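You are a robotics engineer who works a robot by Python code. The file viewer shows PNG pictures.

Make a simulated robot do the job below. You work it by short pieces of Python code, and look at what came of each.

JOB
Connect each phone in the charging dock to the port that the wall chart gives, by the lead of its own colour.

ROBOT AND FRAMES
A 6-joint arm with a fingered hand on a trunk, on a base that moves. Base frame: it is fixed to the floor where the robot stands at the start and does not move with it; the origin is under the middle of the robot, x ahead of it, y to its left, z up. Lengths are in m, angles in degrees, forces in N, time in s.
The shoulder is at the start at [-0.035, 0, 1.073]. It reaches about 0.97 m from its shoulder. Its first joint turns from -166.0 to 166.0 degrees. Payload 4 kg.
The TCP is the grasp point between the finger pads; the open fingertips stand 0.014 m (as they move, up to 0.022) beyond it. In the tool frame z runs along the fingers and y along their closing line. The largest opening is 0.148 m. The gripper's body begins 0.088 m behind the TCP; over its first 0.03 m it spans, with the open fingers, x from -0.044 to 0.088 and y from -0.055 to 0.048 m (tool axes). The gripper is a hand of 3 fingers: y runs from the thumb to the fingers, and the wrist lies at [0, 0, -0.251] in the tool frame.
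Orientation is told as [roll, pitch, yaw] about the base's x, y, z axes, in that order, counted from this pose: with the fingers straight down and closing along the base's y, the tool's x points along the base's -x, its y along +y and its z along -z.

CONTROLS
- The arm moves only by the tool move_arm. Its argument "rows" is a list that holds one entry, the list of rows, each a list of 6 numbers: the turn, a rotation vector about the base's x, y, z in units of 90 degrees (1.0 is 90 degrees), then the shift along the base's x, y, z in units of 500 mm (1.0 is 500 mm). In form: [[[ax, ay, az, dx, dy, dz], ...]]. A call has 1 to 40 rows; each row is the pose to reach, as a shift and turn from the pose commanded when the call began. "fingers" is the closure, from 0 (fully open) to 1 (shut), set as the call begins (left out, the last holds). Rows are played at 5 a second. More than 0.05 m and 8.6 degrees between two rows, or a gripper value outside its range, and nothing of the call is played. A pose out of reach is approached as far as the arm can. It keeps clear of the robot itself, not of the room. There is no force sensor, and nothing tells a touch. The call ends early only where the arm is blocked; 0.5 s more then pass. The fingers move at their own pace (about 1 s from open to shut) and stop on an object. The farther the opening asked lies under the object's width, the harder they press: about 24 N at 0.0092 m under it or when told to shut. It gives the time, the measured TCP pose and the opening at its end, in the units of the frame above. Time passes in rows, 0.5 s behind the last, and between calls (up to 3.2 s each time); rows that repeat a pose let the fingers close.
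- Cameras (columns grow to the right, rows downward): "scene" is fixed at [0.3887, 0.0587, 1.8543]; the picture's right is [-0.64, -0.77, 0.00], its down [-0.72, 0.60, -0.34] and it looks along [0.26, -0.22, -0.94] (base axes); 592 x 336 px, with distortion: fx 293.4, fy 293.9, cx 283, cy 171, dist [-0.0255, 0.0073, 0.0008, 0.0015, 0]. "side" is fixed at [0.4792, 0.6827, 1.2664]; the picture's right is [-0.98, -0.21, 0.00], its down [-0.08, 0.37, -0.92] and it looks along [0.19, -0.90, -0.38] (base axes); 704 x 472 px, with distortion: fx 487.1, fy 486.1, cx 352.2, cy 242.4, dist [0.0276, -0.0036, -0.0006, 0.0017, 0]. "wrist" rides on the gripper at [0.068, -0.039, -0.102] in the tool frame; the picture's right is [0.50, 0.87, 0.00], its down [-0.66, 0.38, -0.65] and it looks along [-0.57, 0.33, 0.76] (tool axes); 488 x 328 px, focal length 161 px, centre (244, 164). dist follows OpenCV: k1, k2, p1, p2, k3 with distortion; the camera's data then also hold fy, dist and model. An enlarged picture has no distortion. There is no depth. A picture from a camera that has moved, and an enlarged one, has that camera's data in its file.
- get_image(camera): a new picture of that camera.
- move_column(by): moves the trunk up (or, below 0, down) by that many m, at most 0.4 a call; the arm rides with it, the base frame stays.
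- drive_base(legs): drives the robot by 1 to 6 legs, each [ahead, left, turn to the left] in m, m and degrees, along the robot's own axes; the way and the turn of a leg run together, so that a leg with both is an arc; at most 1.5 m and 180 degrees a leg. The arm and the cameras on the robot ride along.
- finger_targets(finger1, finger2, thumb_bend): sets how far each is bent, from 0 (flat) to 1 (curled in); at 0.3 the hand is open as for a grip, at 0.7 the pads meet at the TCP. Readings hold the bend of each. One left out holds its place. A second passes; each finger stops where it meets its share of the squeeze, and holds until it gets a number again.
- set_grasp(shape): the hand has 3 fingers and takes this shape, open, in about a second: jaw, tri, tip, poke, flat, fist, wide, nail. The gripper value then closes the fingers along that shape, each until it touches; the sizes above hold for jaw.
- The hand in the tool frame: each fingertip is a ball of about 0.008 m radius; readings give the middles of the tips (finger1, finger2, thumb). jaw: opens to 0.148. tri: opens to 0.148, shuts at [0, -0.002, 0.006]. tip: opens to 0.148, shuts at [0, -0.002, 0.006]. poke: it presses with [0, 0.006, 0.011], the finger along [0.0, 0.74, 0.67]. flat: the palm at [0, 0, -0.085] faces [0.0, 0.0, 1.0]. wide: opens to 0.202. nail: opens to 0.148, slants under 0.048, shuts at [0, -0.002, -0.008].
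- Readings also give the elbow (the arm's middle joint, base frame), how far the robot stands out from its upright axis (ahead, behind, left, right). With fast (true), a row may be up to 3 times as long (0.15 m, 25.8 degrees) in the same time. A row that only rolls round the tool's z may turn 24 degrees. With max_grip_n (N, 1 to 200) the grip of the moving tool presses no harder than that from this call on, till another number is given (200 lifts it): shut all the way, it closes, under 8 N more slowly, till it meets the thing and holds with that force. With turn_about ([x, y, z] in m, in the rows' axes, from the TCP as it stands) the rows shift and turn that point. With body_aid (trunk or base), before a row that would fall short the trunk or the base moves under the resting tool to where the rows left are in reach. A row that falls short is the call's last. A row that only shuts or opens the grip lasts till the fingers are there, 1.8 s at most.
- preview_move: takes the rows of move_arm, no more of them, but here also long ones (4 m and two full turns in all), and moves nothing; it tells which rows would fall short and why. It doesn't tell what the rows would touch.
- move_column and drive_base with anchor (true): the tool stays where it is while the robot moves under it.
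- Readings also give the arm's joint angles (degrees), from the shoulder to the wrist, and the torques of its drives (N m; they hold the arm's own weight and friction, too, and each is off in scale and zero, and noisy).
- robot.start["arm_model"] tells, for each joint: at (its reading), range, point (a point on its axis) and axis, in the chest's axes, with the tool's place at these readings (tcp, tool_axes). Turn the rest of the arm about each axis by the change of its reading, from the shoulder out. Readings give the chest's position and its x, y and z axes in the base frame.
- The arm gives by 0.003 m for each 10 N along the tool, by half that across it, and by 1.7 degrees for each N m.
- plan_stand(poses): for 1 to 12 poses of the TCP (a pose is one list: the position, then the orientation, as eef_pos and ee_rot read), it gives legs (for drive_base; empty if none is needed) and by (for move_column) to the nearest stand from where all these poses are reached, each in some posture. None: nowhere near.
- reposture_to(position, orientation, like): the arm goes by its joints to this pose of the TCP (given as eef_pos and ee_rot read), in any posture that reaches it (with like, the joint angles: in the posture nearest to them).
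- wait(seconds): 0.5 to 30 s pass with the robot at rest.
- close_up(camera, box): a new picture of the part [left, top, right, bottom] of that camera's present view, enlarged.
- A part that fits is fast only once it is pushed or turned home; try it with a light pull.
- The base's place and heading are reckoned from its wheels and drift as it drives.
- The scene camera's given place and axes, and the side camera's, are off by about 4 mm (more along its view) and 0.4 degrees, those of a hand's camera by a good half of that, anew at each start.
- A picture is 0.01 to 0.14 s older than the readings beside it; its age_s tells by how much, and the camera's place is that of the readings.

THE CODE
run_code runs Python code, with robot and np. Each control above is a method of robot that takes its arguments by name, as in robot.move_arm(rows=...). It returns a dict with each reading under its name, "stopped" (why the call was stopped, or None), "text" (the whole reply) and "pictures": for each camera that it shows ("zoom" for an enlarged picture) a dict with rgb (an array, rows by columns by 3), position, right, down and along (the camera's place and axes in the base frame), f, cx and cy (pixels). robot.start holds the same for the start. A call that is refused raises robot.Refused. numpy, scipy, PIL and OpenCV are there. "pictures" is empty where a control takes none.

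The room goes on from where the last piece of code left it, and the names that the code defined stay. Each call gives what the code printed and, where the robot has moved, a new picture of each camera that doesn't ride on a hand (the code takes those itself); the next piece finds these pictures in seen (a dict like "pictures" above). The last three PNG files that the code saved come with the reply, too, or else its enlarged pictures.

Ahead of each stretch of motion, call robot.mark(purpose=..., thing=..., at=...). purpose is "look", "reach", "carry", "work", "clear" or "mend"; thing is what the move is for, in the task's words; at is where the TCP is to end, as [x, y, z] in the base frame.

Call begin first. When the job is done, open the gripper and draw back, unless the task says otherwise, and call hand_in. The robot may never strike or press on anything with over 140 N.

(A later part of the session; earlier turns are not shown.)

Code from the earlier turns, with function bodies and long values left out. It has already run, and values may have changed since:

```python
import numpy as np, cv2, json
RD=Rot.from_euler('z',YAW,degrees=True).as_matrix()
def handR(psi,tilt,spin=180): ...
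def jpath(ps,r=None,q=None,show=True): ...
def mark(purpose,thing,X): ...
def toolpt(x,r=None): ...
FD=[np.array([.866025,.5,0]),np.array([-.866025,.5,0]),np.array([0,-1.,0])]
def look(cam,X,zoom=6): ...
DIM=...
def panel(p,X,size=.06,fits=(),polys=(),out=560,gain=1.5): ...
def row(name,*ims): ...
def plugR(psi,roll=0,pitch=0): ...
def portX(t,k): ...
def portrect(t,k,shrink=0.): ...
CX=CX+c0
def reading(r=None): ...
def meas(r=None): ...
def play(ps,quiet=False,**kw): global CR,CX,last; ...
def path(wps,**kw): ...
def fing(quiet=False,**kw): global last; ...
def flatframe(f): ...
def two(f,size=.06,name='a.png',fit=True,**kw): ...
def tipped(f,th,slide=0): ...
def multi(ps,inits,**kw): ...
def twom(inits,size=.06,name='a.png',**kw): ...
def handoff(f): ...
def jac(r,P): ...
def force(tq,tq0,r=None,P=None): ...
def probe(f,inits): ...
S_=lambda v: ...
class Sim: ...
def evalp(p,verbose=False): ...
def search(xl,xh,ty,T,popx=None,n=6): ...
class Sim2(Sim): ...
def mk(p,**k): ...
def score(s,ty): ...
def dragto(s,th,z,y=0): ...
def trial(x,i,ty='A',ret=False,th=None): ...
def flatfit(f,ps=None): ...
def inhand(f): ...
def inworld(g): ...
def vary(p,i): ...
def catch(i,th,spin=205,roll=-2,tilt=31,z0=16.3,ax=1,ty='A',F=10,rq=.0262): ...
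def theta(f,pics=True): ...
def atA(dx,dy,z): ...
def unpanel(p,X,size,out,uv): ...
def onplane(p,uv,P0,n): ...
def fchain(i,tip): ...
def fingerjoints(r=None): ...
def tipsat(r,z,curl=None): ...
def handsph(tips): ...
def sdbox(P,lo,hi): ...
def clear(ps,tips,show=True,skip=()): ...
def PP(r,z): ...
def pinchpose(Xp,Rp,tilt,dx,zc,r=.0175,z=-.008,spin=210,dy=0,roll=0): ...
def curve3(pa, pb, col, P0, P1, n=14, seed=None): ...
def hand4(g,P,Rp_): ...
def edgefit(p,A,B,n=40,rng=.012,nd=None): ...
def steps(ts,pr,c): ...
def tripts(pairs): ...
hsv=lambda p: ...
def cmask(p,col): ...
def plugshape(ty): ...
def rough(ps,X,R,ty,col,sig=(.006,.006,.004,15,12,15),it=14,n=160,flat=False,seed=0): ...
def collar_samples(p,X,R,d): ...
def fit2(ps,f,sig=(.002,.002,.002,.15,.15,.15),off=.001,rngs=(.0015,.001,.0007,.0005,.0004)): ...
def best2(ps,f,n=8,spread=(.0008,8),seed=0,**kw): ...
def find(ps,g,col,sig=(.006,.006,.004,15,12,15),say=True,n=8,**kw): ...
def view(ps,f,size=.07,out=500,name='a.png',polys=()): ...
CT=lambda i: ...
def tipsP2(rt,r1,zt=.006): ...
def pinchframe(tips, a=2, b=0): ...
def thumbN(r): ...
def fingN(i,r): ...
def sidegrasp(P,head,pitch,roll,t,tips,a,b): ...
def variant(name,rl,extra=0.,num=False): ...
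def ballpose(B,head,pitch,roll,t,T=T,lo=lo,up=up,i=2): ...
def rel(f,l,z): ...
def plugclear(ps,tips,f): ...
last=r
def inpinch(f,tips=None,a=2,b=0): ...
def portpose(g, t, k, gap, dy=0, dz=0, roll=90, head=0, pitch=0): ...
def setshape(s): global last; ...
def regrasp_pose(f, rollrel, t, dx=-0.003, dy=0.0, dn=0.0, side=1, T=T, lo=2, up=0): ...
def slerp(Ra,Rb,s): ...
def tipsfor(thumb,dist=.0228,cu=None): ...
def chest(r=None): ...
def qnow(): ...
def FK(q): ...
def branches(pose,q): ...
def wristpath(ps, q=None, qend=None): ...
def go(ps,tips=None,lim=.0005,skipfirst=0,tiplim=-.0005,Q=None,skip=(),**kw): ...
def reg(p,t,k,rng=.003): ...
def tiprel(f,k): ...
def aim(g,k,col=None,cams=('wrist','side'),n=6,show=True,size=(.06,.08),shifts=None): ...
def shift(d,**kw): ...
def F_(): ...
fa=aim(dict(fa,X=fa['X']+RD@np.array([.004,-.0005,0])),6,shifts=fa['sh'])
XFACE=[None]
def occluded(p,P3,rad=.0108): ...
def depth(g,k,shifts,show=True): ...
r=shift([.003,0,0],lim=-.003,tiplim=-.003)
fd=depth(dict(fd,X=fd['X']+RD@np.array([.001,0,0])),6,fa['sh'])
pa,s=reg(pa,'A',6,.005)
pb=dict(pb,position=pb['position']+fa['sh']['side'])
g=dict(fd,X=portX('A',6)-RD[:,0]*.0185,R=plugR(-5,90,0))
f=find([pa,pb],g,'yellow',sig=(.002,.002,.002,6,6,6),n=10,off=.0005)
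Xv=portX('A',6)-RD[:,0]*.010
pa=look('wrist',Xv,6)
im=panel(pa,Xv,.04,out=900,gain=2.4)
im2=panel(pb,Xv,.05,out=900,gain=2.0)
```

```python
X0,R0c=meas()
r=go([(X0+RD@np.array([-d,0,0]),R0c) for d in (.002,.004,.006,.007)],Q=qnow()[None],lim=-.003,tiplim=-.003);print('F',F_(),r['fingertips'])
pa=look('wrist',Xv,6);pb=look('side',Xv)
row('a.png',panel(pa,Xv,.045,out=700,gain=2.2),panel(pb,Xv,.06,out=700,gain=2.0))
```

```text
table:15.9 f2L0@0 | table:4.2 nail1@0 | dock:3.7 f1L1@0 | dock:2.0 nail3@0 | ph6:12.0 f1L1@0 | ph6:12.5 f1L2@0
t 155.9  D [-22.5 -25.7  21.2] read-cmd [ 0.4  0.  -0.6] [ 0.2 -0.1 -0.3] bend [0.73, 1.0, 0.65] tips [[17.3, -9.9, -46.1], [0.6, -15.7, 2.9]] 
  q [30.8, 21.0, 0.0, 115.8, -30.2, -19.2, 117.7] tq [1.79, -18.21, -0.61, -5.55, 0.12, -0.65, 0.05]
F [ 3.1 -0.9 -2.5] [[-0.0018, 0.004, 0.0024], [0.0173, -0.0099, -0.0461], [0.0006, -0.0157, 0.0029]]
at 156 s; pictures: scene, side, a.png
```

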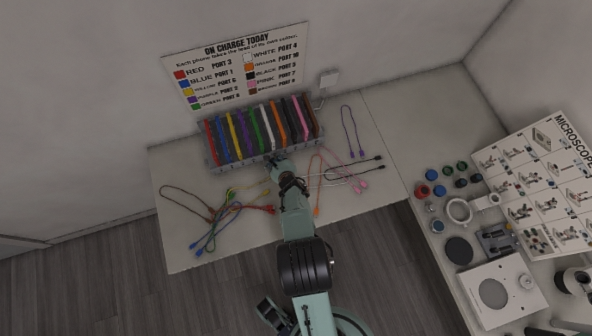

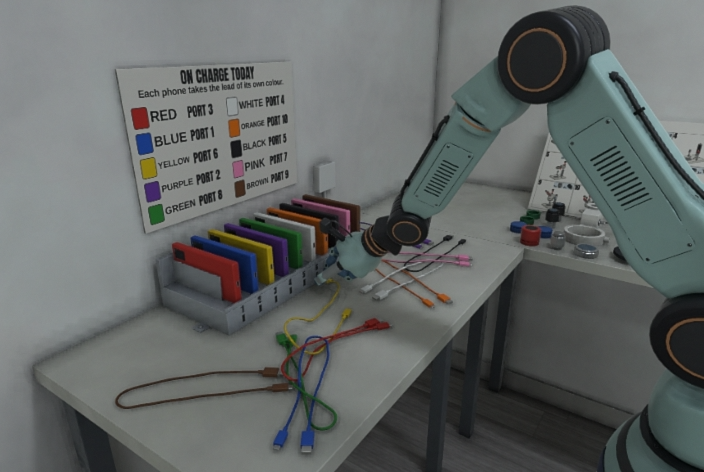

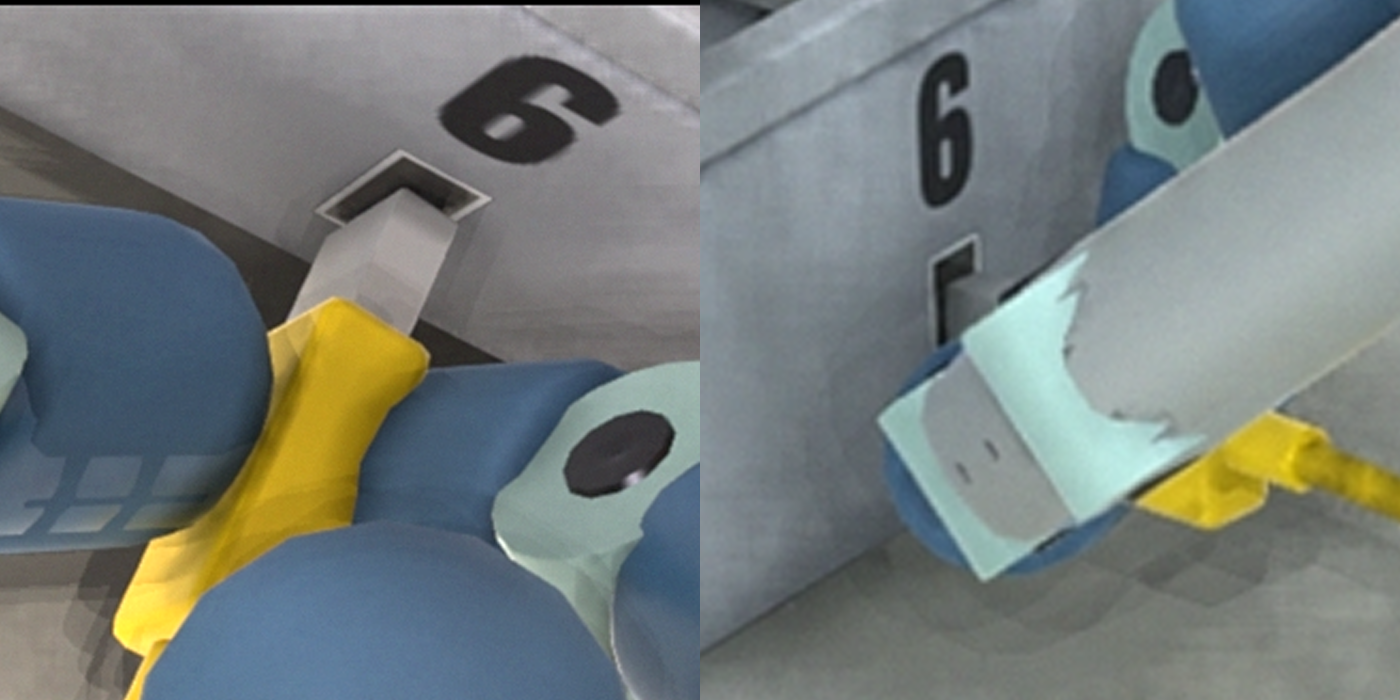

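```python
g=dict(fd,X=portX('A',6)-RD[:,0]*.022,R=plugR(-4,90,0))
fa=aim(g,6,col='yellow',n=10,shifts=fa['sh'])
g=dict(fa,X=fa['X']-fa['sh']['wrist']);inpinch(g);gT=inhand(g)
C,RAD,N=handsph(last['fingertips']);P=(C-gT['X'])@gT['R']
for n in ('nail1','nail3'): print(n,(P[[i for i,x in enumerate(N) if x==n]]*1e3).round(1).tolist())
for gap in (-.005,-.007,-.009): clear([portpose(gT,'A',6,gap)],last['fingertips'])
```

```text
pos mm [-21.2 -19.9  16.8] head,pitch,roll [-5.  -1.5 92.6] sd [0.17 0.25 0.1  0.41 0.26 0.57] inl 0.72/86
tip-port [-0.82 -0.67 -1.72] shifts {'wrist': [-0.4, -0.4, -0.1], 'side': [-0.2, -0.2, 0.1]}
balls in plug frame [[0.0, 2.1, -9.6], [-0.1, 1.9, 10.2]] wrist dir [-0.77  0.64  0.03]
nail1 [[3.7, -11.5, 14.8], [6.3, -7.9, 4.7]]
nail3 [[13.4, -0.9, -6.5], [6.4, -9.3, -5.3]]
table:16.6 f3L1@0 | table:6.5 nail1@0 | dock:2.1 f1L1@0 | dock:2.1 nail3@0 | ph6:10.1 f1L1@0 | ph6:10.6 f1L2@0
table:16.6 f3L1@0 | table:6.5 nail1@0 | dock:0.1 f1L1@0 | dock:0.1 nail3@0 | ph6:8.4 f1L1@0 | ph6:8.9 f1L2@0
table:16.6 f3L1@0 | table:6.5 nail1@0 | dock:-1.9 f1L1@0 | dock:-1.9 nail3@0 | ph6:6.7 f1L1@0 | ph6:7.2 f1L2@0
at 156 s; pictures: a.png
```

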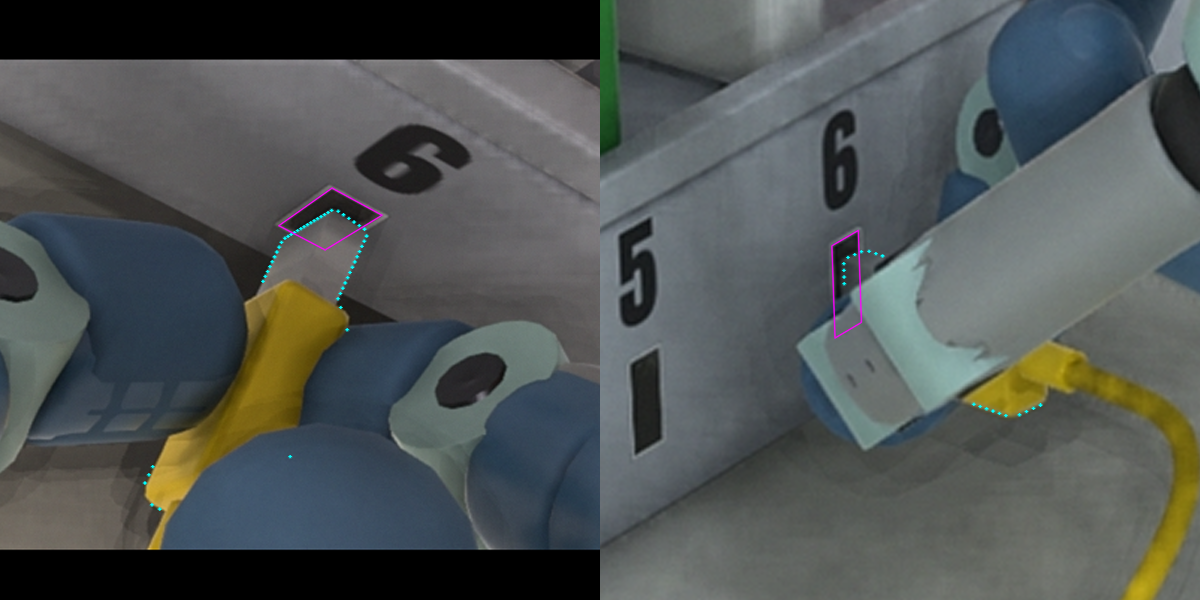

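```python
def realign(fa,k,gap,head=0,pitch=0,roll=90,dy=0,dz=0,play_=True,**kw):
    # move the hand by the same rigid motion that takes the measured plug to its wanted pose
    t=fa['ty'];d=DIM[t];Rp_=plugR(head,roll,pitch);P=portX(t,k)+RD@np.array([-gap,dy,dz])-Rp_[:,0]*(d[0]/2+d[3])
    X0,R0c=meas();s=fa['sh'].get('wrist');s=np.zeros(3) if s is None else s;dR=Rp_@fa['R'].T
    tgt=(P+dR@(X0+s-fa['X'])-s,dR@R0c);ps=path([tgt],v=.01,w=3.5);Q,E=jpath(ps,show=False)
    if np.abs(np.diff(np.vstack([qnow(),Q]),axis=0)).max()>15: ps,Q=wristpath(ps)
    go(ps,Q=Q,**kw);return dict(fa,X=P-s,R=Rp_)
g=realign(fa,6,.0015,head=1.5,dz=.0003)
fa=aim(g,6,n=8,shifts=fa['sh']);tq0=last['joint torques']
```

```text
table:16.1 f2L0@0 | table:4.9 nail1@0 | dock:7.8 f1L1@3 | dock:7.2 nail3@0 | ph6:15.4 f1L1@3 | ph6:15.9 f1L2@3
t 157.0  D [-22.6 -27.3  22.9] read-cmd [-0.7  1.2 -0.3] [-0.1 -0.2 -0. ] bend [0.73, 1.0, 0.65] tips [[17.3, -9.9, -46.1], [0.6, -15.7, 2.9]] 
  q [32.8, 21.3, 0.0, 116.1, -39.1, -23.2, 118.2] tq [2.09, -18.07, -0.41, -5.21, 0.3, -0.69, 0.05]
 pos mm [-22.4 -21.4  18.4] head,pitch,roll [ 0.4 -0.  90. ] sd [0.16 0.29 0.1  0.39 0.23 0.58] inl 0.85/81
tip-port [-1.89 -0.2   0.43] shifts {'wrist': [-0.5, -0.3, -0.2], 'side': [-0.2, -0.2, 0.0]}
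at 157 s; pictures: scene, side, a.png
```

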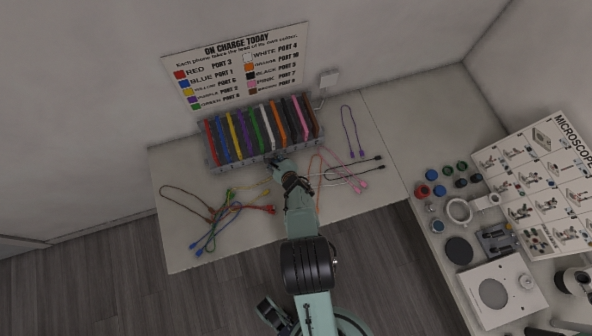

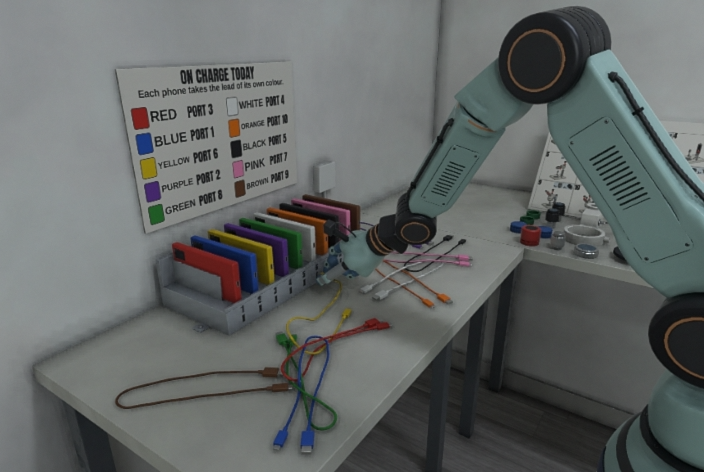

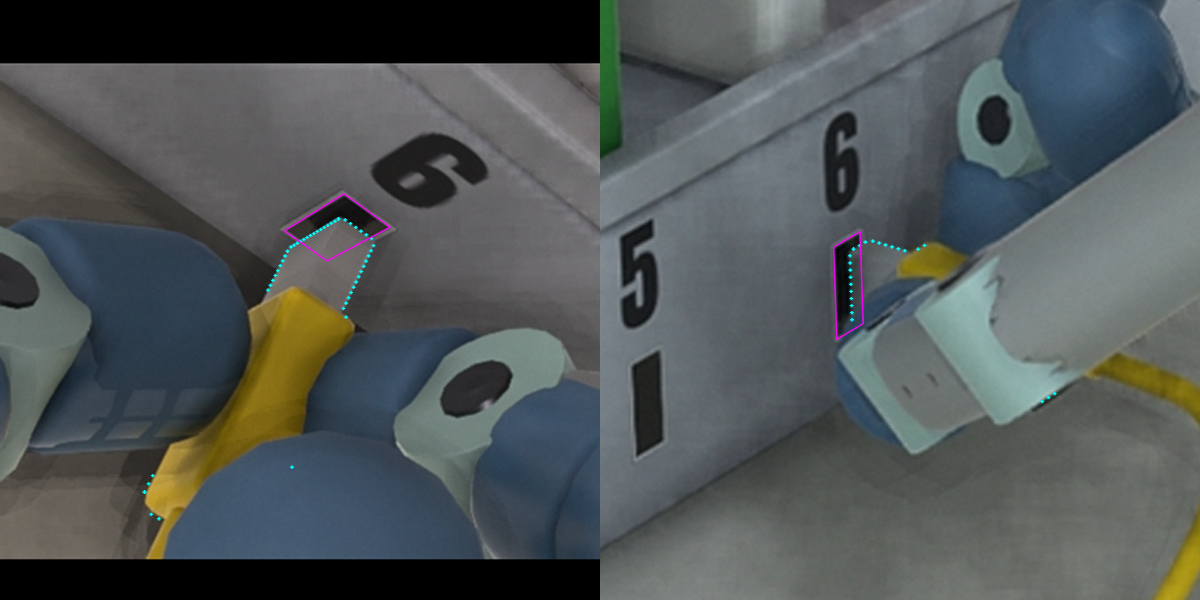

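```python
X0,R0c=meas()
ps=[(X0+RD@np.array([d,.0002,-.0002]),R0c) for d in (.003,.004,.015,.015,.0105)]
r=play(ps);print('F',F_(),r['fingertips'])
Xv=portX('A',6)-RD[:,0]*.010
pa=look('wrist',Xv,6);pb=look('side',Xv)
row('a.png',panel(pa,Xv,.045,out=700,gain=2.2),panel(pb,Xv,.06,out=700,gain=2.0))
```

```text
t 158.6  D [-12.1 -27.1  22.7] read-cmd [-2.1  0.5 -0.9] [-0.2  0.  -0.3] bend [0.72, 1.0, 0.65] tips [[17.3, -9.9, -46.1], [0.6, -15.7, 2.9]] 
  q [32.6, 22.4, 0.0, 114.1, -40.1, -22.3, 119.5] tq [0.92, -21.21, -0.58, -9.53, 0.57, -1.91, -0.07]
F [-6.6 -0.5 -2.6] [[0.0015, 0.0038, 0.004], [0.0173, -0.0099, -0.0461], [0.0006, -0.0157, 0.0029]]
at 159 s; pictures: scene, side, a.png
```

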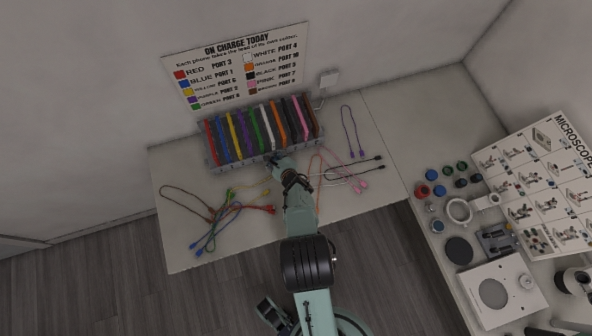

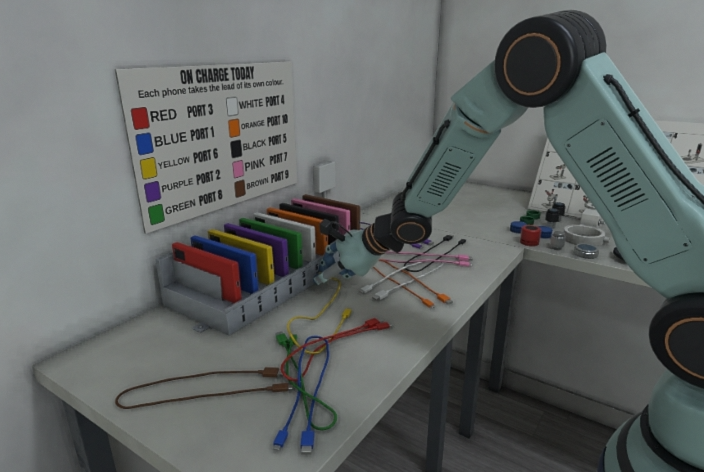

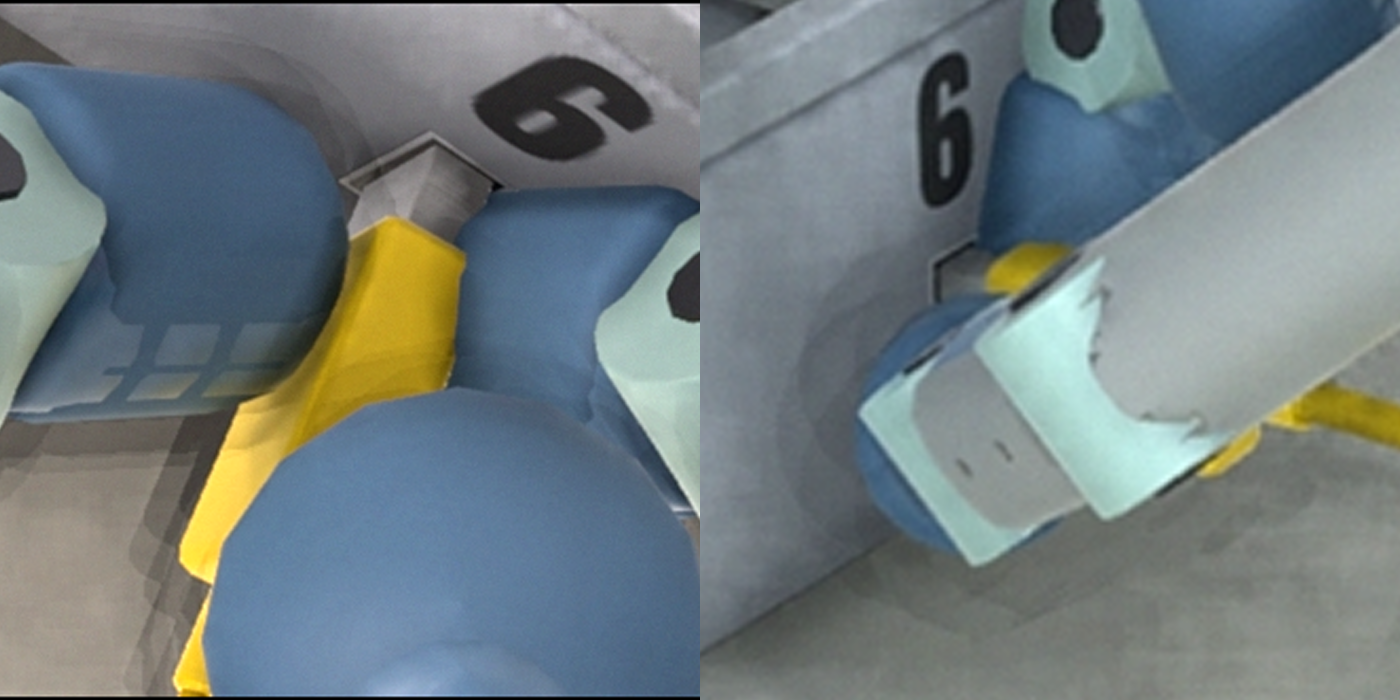

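```python
pa0=pa
X0,R0c=meas()
r=play([(X0+RD@np.array([-d,0,0]),R0c) for d in (.002,.004,.0055)]);print('F',F_(),r['fingertips'])
pa=look('wrist',Xv,6);pb=look('side',Xv)
row('a.png',panel(pa,Xv,.045,out=700,gain=2.2),panel(pb,Xv,.06,out=700,gain=2.0))
```

```text
t 160.0  D [-17.6 -27.1  22.7] read-cmd [-2.3 -0.4 -2.3] [-0.1  0.3 -0.2] bend [0.68, 1.0, 0.66] tips [[17.3, -9.9, -46.1], [0.6, -15.7, 2.9]] 
  q [32.7, 21.9, 0.0, 115.3, -39.3, -22.6, 118.7] tq [1.68, -21.78, -0.47, -9.8, 0.39, -2.3, 0.01]
F [-5.6 -1.7 -4.4] [[0.0093, 0.0054, 0.0065], [0.0173, -0.0099, -0.0461], [0.0006, -0.0157, 0.0029]]
at 160 s; pictures: scene, side, a.png
```

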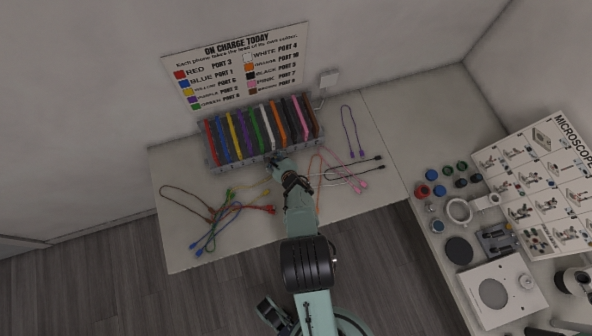

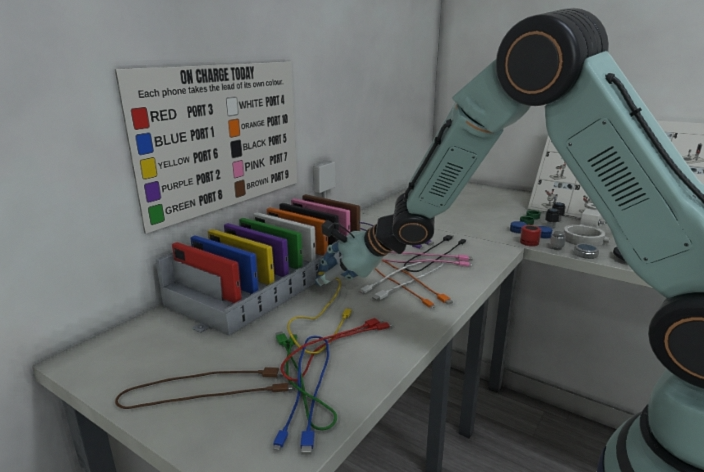

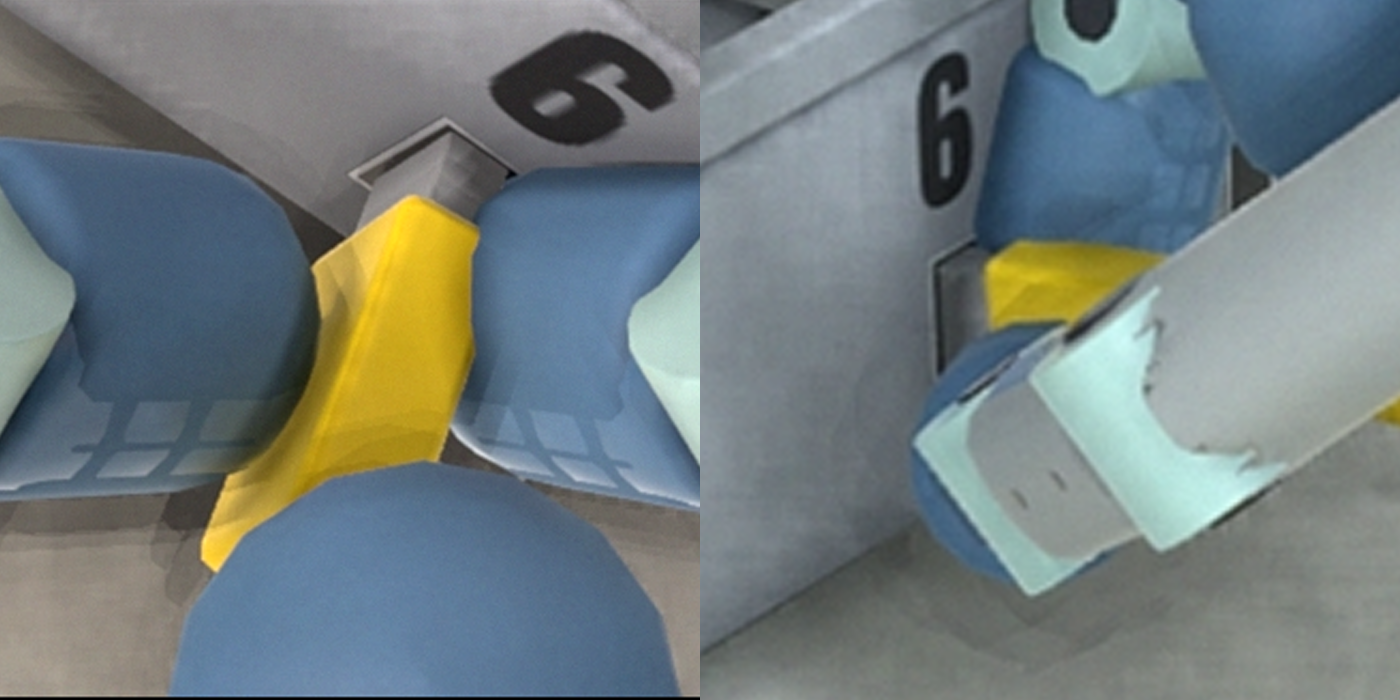

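```python
r=play([meas()]*4,max_grip_n=2);print('F',F_(),r['fingertips'])
pa=look('wrist',Xv,6);pb=look('side',Xv)
row('a.png',panel(pa,Xv,.045,out=700,gain=2.2),panel(pb,Xv,.06,out=700,gain=2.0))
```

```text
t 160.9  D [-17.6 -27.1  22.7] read-cmd [ 0.4  0.7 -0.7] [-0.2 -0.1 -0.1] bend [0.69, 1.0, 0.66] tips [[17.3, -9.9, -46.1], [0.4, -14.9, 3.6]] 
  q [32.6, 21.8, 0.0, 115.1, -39.4, -22.7, 118.7] tq [2.36, -19.83, -0.87, -7.66, 0.51, -1.14, 0.04]
F [-3.3  1.1 -1.6] [[0.0066, 0.0048, 0.0058], [0.0173, -0.0099, -0.0461], [0.0004, -0.0149, 0.0036]]
at 161 s; pictures: scene, side, a.png
```

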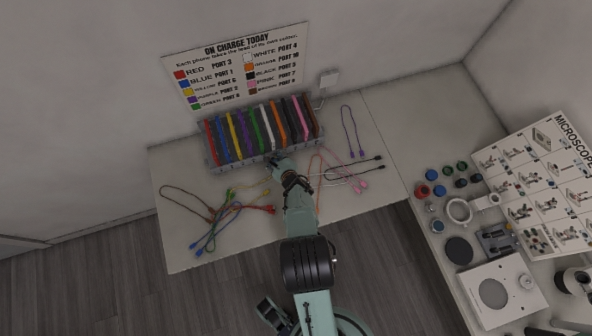

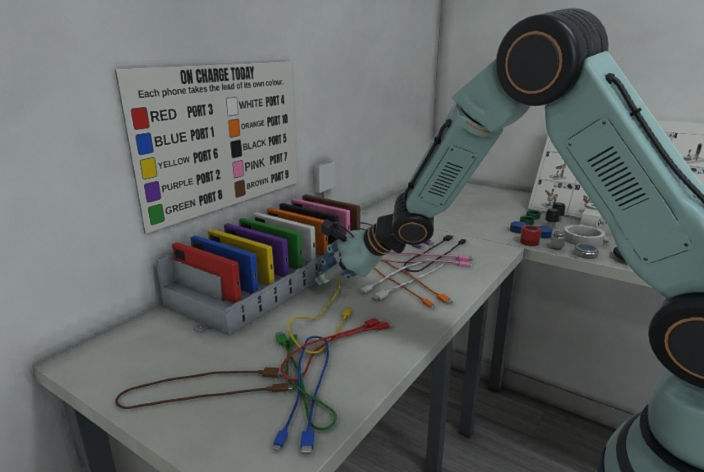

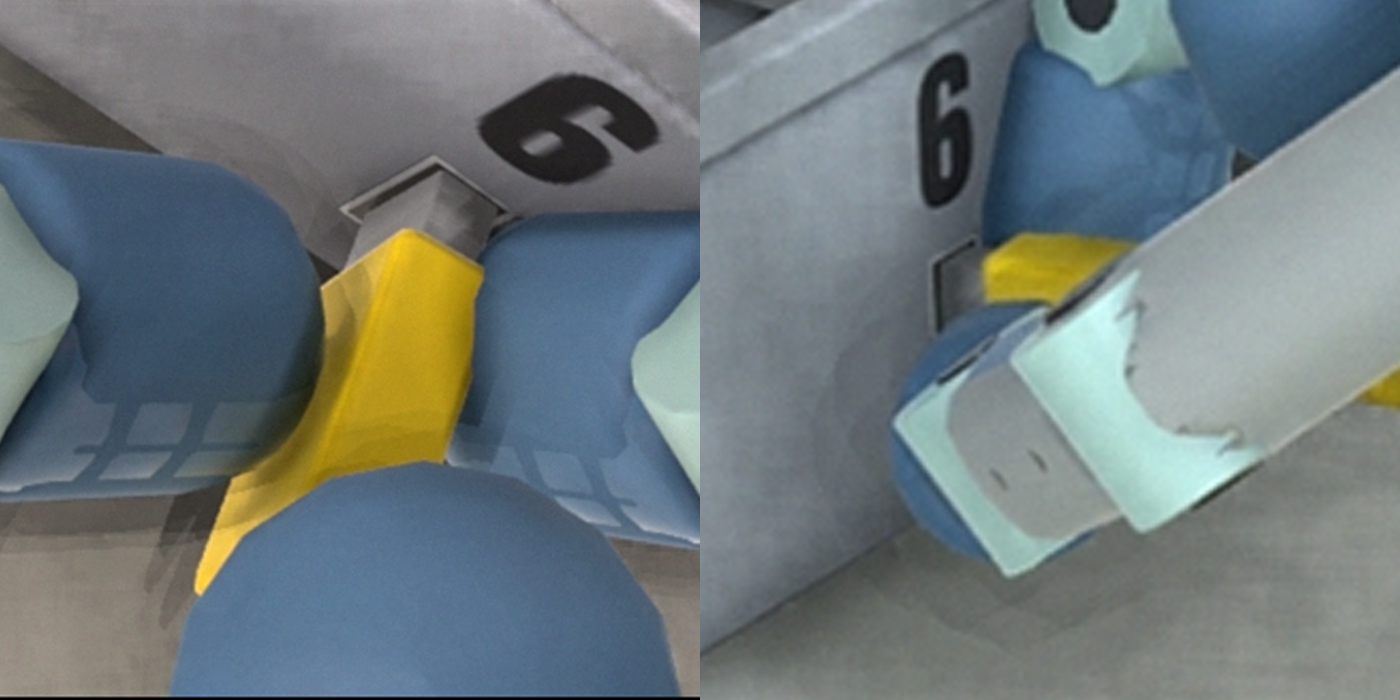

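```python
r=fing(thumb_bend=0.60);print('F',F_(),r['fingertips'])
pa=look('wrist',Xv,6);pb=look('side',Xv)
row('a.png',panel(pa,Xv,.045,out=700,gain=2.2),panel(pb,Xv,.06,out=700,gain=2.0))
```

```text
t 162.2  D [-17.6 -27.1  22.7] read-cmd [ 0.7  0.5 -0.3] [-0.2 -0.1 -0.2] bend [0.7, 1.0, 0.64] tips [[17.3, -9.9, -46.1], [0.4, -18.7, 3.6]] 
  q [32.7, 21.8, 0.0, 115.1, -39.5, -22.7, 118.7] tq [1.6, -18.67, -0.56, -5.7, 0.27, -0.79, 0.02]
F [-0.2 -0.3 -0.5] [[0.0059, 0.0073, 0.0057], [0.0173, -0.0099, -0.0461], [0.0004, -0.0187, 0.0036]]
at 162 s; pictures: scene, side, a.png
```

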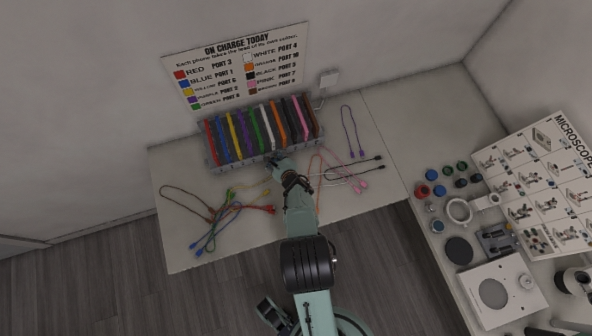

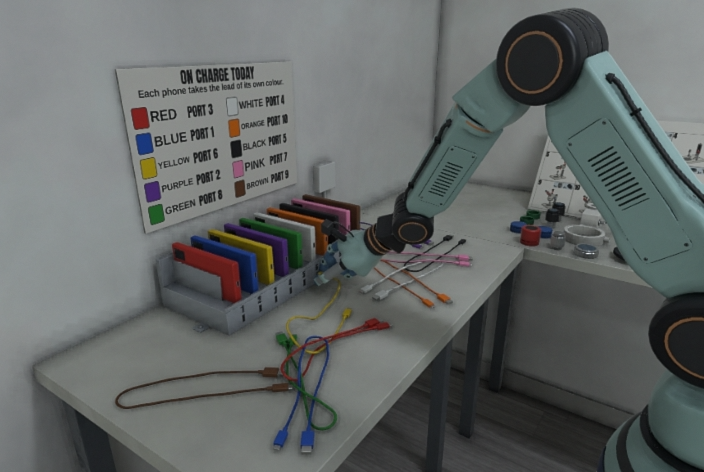

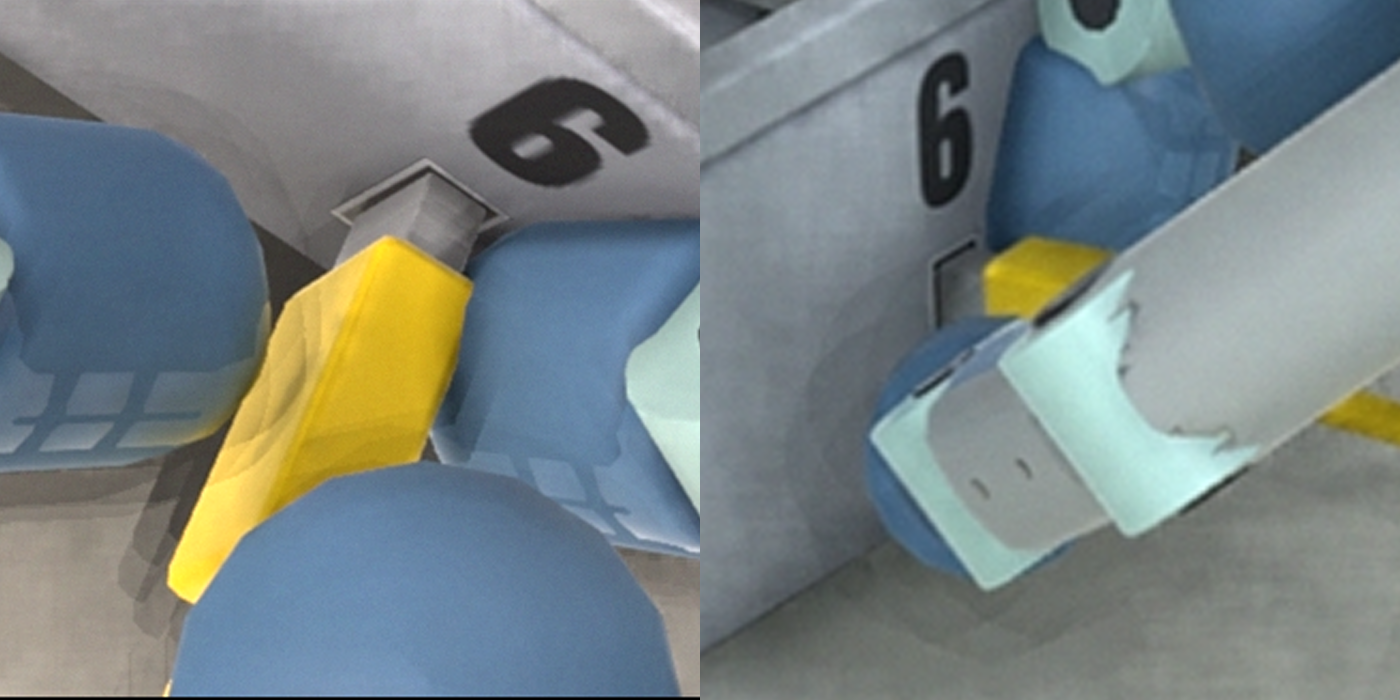

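```python
X0,R0c=meas()
ps=[(X0+RD@np.array(d),R0c) for d in ([-.0005,-.0004,.005],[-.002,-.0005,.012],[-.006,0,.022],[-.014,0,.030])]
mark('work','yellow lead, large plug: press home',ps[-1][0])
r=go(ps,skipfirst=1,lim=-.002,tiplim=-.002)
r=fing(finger1=0.63,finger2=0.715);print(r['fingertips'],r['bend'])
pa=look('wrist',Xv,4);pb=look('side',Xv)
XFACE[0]=0.;g=dict(X=portX('A',6)-RD[:,0]*.017,R=plugR(0,90,0),ty='A');fI=find([pa,pb],g,'yellow',sig=(.002,.001,.001,4,4,3),n=4);XFACE[0]=None;print(tiprel(fI,6)*1e3,tiprel(dict(fI,X=fI['X']+fI['O'][1]),6)*1e3)
view([pa,pb],fI,.07,600,polys=[portrect('A',6)])
```

```text
table:28.5 f3L1@0 | table:19.8 nail3@0 | dock:1.4 f1L1@0 | dock:0.8 f1L2@0 | ph6:9.0 f1L1@0 | ph6:9.5 f1L2@0
n 4 end [ 34.  17. 117. -46. -21. 125.] min|j5| 21.0 maxstep [0. 2. 1. 2. 1. 2.] err 0.0
t 163.6  D [-31.6 -27.1  52.7] read-cmd [-1.7  0.1 -1.4] [-0.2 -0.1 -0.1] bend [0.7, 1.0, 0.38] tips [[17.3, -9.9, -46.1], [-0.1, -22.9, 3.8]] 
  q [33.5, 17.0, 0.0, 117.4, -45.3, -21.3, 124.4] tq [1.64, -17.97, -0.56, -6.24, 0.23, -0.57, 0.01]
t 164.9  D [-31.6 -27.1  52.7] read-cmd [-1.7  0.1 -0.9] [-0.2 -0.1 -0.1] bend [0.68, 0.96, 0.38] tips [[15.4, -8.9, -39.7], [0.5, -26.3, 4.6]] 
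  q [33.5, 17.0, 0.0, 117.4, -45.5, -21.2, 124.6] tq [1.67, -16.67, -0.34, -6.3, 0.19, -0.59, 0.03]
[[0.0109, 0.0071, 0.0047], [0.0154, -0.0089, -0.0397], [0.0005, -0.0263, 0.0046]] [0.68, 0.96, 0.38]
fit pos mm [-16.3 -21.   17.2] head,pitch,roll [ 1.2  3.  89.8] sd [0.3  0.89 0.22 0.82 0.31 0.52] inl 0.89/97
   offsets [[-0.8, -0.4, -0.3]] rough [-17.2 -21.   17.5] [ 1.  5. 85.]
[4.1418 0.461  0.3132] [ 3.3541  0.0422 -0.0336]
at 165 s; pictures: scene, side, a.png
```

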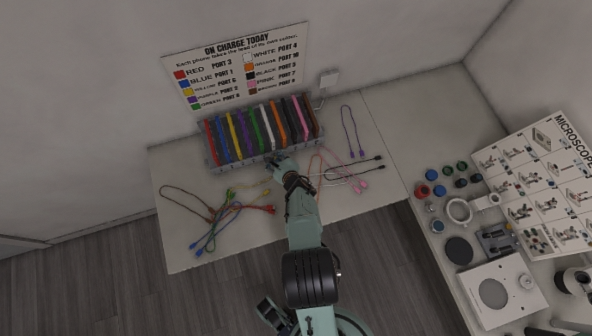

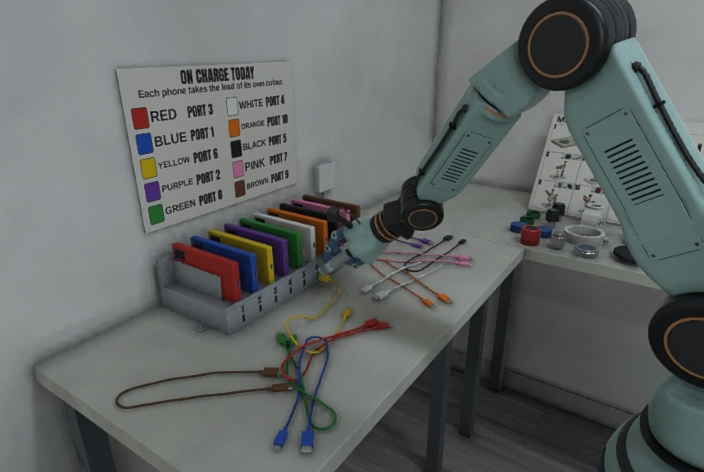

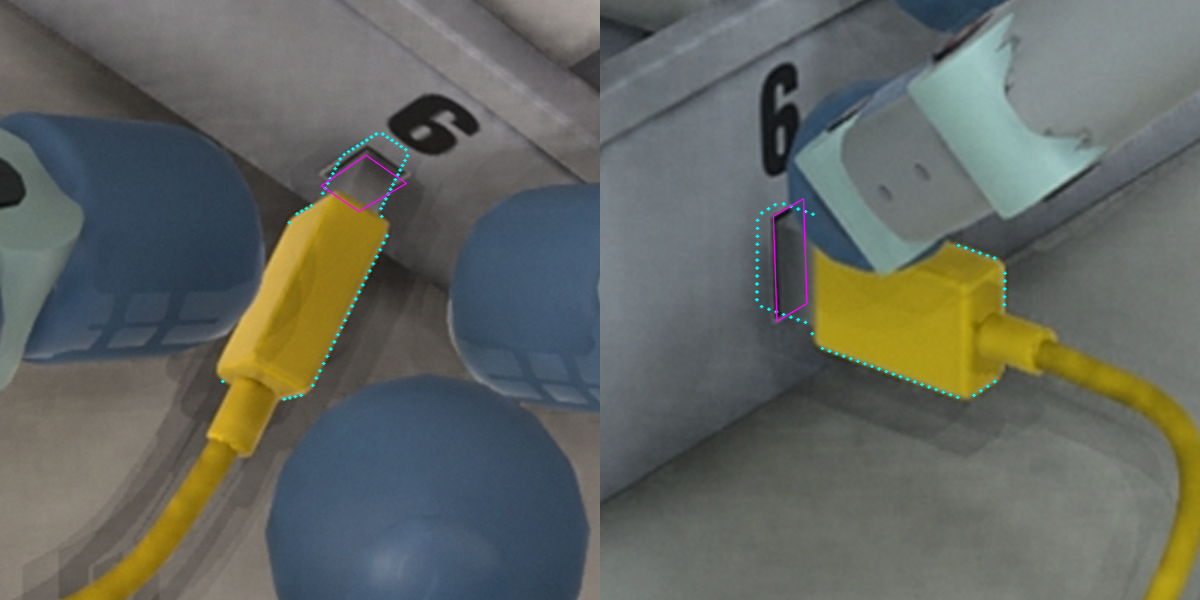

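```python
tipsPush=[fingN(0,.021),fingN(1,.005),FD[2]*.026+[0,0,.004]]
def nailpt(tips,i):
    C,RAD,N=handsph(tips);return C[[j for j,x in enumerate(N) if x==f'nail{i+1}']].mean(0)
def pushpose(k,x,z,tips=tipsPush,t=30,dy=0,ty='A'):
    R=handR(0,t,150);P=portX(ty,k)+RD@np.array([x,dy,z]);return P-R@nailpt(tips,1),R
pre=pushpose(6,-.0285-.006,.0042);hi=pushpose(6,-.040,.02)
for x in (-.0285,-.023,-.019): clear([pushpose(6,x,.0045)],tipsPush)
fIs=dict(fI,X=fI['X']+fI['O'][1])
ps,Q=wristpath(path([hi],v=.01,w=3.5));print(Q.round(0)[[0,-1]],len(ps),plugclear(ps,tipsPush,fIs),plugclear([pre],tipsPush,fIs))
r=go(ps,tips=tipsPush,Q=Q,max_grip_n=200);print(r['fingertips'])
```

```text
table:23.0 f2L1@0 | table:22.5 nail2@0 | dock:15.1 f3L1@0 | dock:14.4 nail3@0 | ph5:20.1 f3L1@0 | ph5:20.6 f3L2@0
table:23.0 f2L1@0 | table:22.5 nail2@0 | dock:9.9 f3L1@0 | dock:8.9 nail3@0 | ph5:14.6 f3L1@0 | ph5:15.1 f3L2@0
table:23.0 f2L1@0 | table:22.5 nail2@0 | dock:6.0 f1L1@0 | dock:4.9 nail3@0 | ph5:10.6 f3L1@0 | ph5:11.1 f3L2@0
[[ 33.  17. 117. -45. -21. 125.]
 [ 31.  16. 105.  29.  20.  89.]] 15 (np.float64(0.0135), 'nail2', 7) (np.float64(0.0041), 'nail2', 0)
dock:26.3 f1L1@0 | dock:7.1 nail1@0 | ph6:16.7 f1L1@0 | ph6:11.8 nail1@0
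t 168.3  D [-48.4 -21.   54. ] read-cmd [0.4 1.2 0.3] [-0.2  0.3  0.2] bend [0.63, 0.71, 0.6] tips [[-5.4, 2.9, 3.7], [0.0, -25.9, 5.2]] 
  q [31.0, 16.1, 0.0, 105.1, 27.8, 20.6, 89.4] tq [2.03, -18.04, -0.3, -6.62, 0.16, -0.56, -0.03]
[[0.0185, 0.0104, 0.0058], [-0.0054, 0.0029, 0.0037], [0.0, -0.0259, 0.0052]]
at 168 s; pictures: scene, side
```

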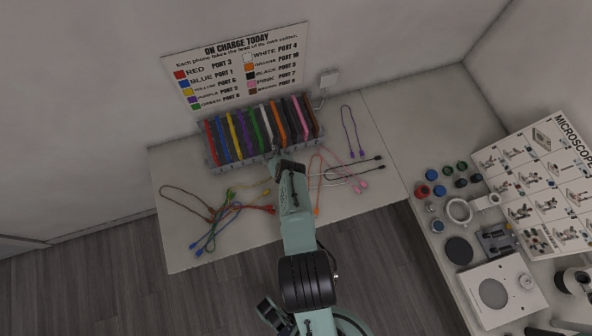

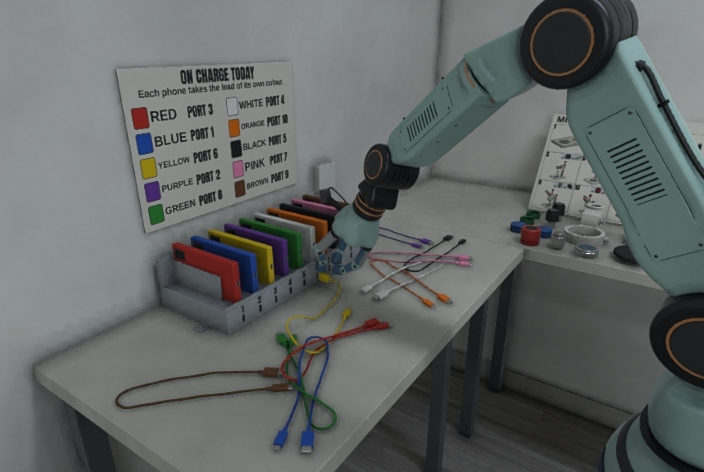

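```python
tipsPush=[np.array(t) for t in last['fingertips']]
pre=pushpose(6,-.0285-.005,.0042,tipsPush)
r=go(path([(pre[0]+RD@np.array([-.003,0,.004]),pre[1]),pre],v=.008,blend=.15));tq0=r['joint torques']
Xv=portX('A',6)-RD[:,0]*.022
pa=look('wrist',Xv,5);pb=look('side',Xv)
C,RAD,N=handsph(last['fingertips']);NP=toolpt(C[[j for j,x in enumerate(N) if x=='nail2']])
row('a.png',panel(pa,Xv,.06,polys=[NP],out=700,gain=2),panel(pb,Xv,.06,polys=[NP],out=700,gain=1.8))
```

```text
table:21.7 f2L1@3 | table:22.2 f2L2@3 | dock:17.4 f3L1@3 | dock:16.8 nail3@3 | ph5:23.1 f3L1@3 | ph5:23.6 f3L2@3
n 4 end [ 31.  19. 104.  31.  19.  87.] min|j5| 19.0 maxstep [0. 1. 0. 1. 1. 1.] err 0.0
t 169.4  D [-40.  -21.3  36.5] read-cmd [ 1.   0.7 -1.3] [-0.2  0.3  0.2] bend [0.63, 0.71, 0.6] tips [[-5.4, 2.9, 3.7], [0.0, -25.9, 5.2]] 
  q [30.6, 18.8, 0.0, 104.0, 29.3, 19.0, 88.1] tq [1.41, -18.43, -0.44, -6.39, 0.19, -0.48, -0.04]
at 170 s; pictures: scene, side, a.png
```

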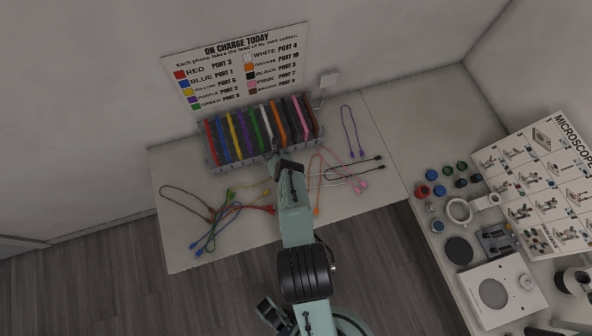

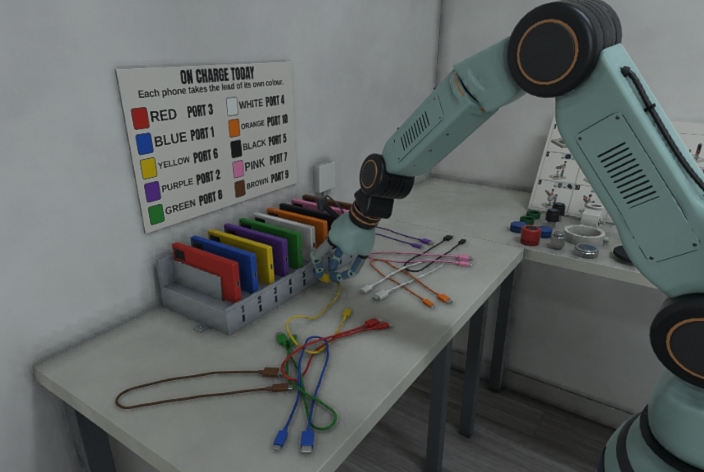

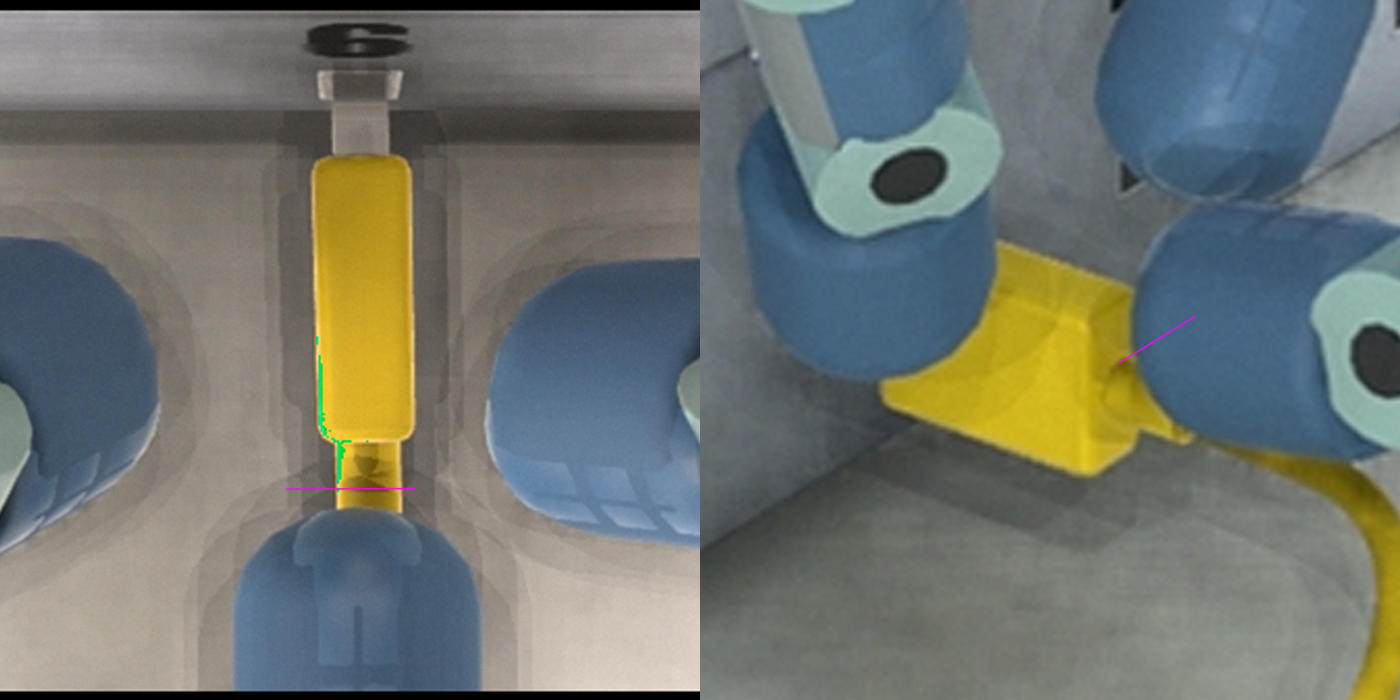

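```python
mark('work','yellow lead, large plug: press home',pushpose(6,-.021,.0045,tipsPush)[0])
ims=[]
for x in (-.0265,-.0235):
    r=play([pushpose(6,x,.0045,tipsPush,dy=-.0005)],quiet=True);print(x,'F',F_(),r['fingertips'][1],r['joint torques'],((reading()[0]-CX)@RD*1e3).round(1))
    ims.append(panel(look('wrist',Xv,5),Xv,.05,out=450,gain=1.9));ims.append(panel(look('side',Xv),Xv,.06,out=450,gain=1.7))
row('a.png',*ims)
```

```text
-0.0265 F [0.4 0.4 0.3] [-0.0054, 0.0029, 0.0037] [1.4, -17.65, -0.65, -6.82, 0.02, -0.37, 0.04] [ 0.7  1.6 -2. ]
-0.0235 F [-1.8  0.4 -0.6] [-0.007, 0.0043, 0.0051] [1.31, -18.84, -0.57, -7.67, 0.16, -0.92, 0.03] [-1.1  1.2 -0.5]
at 171 s; pictures: scene, side, a.png
```

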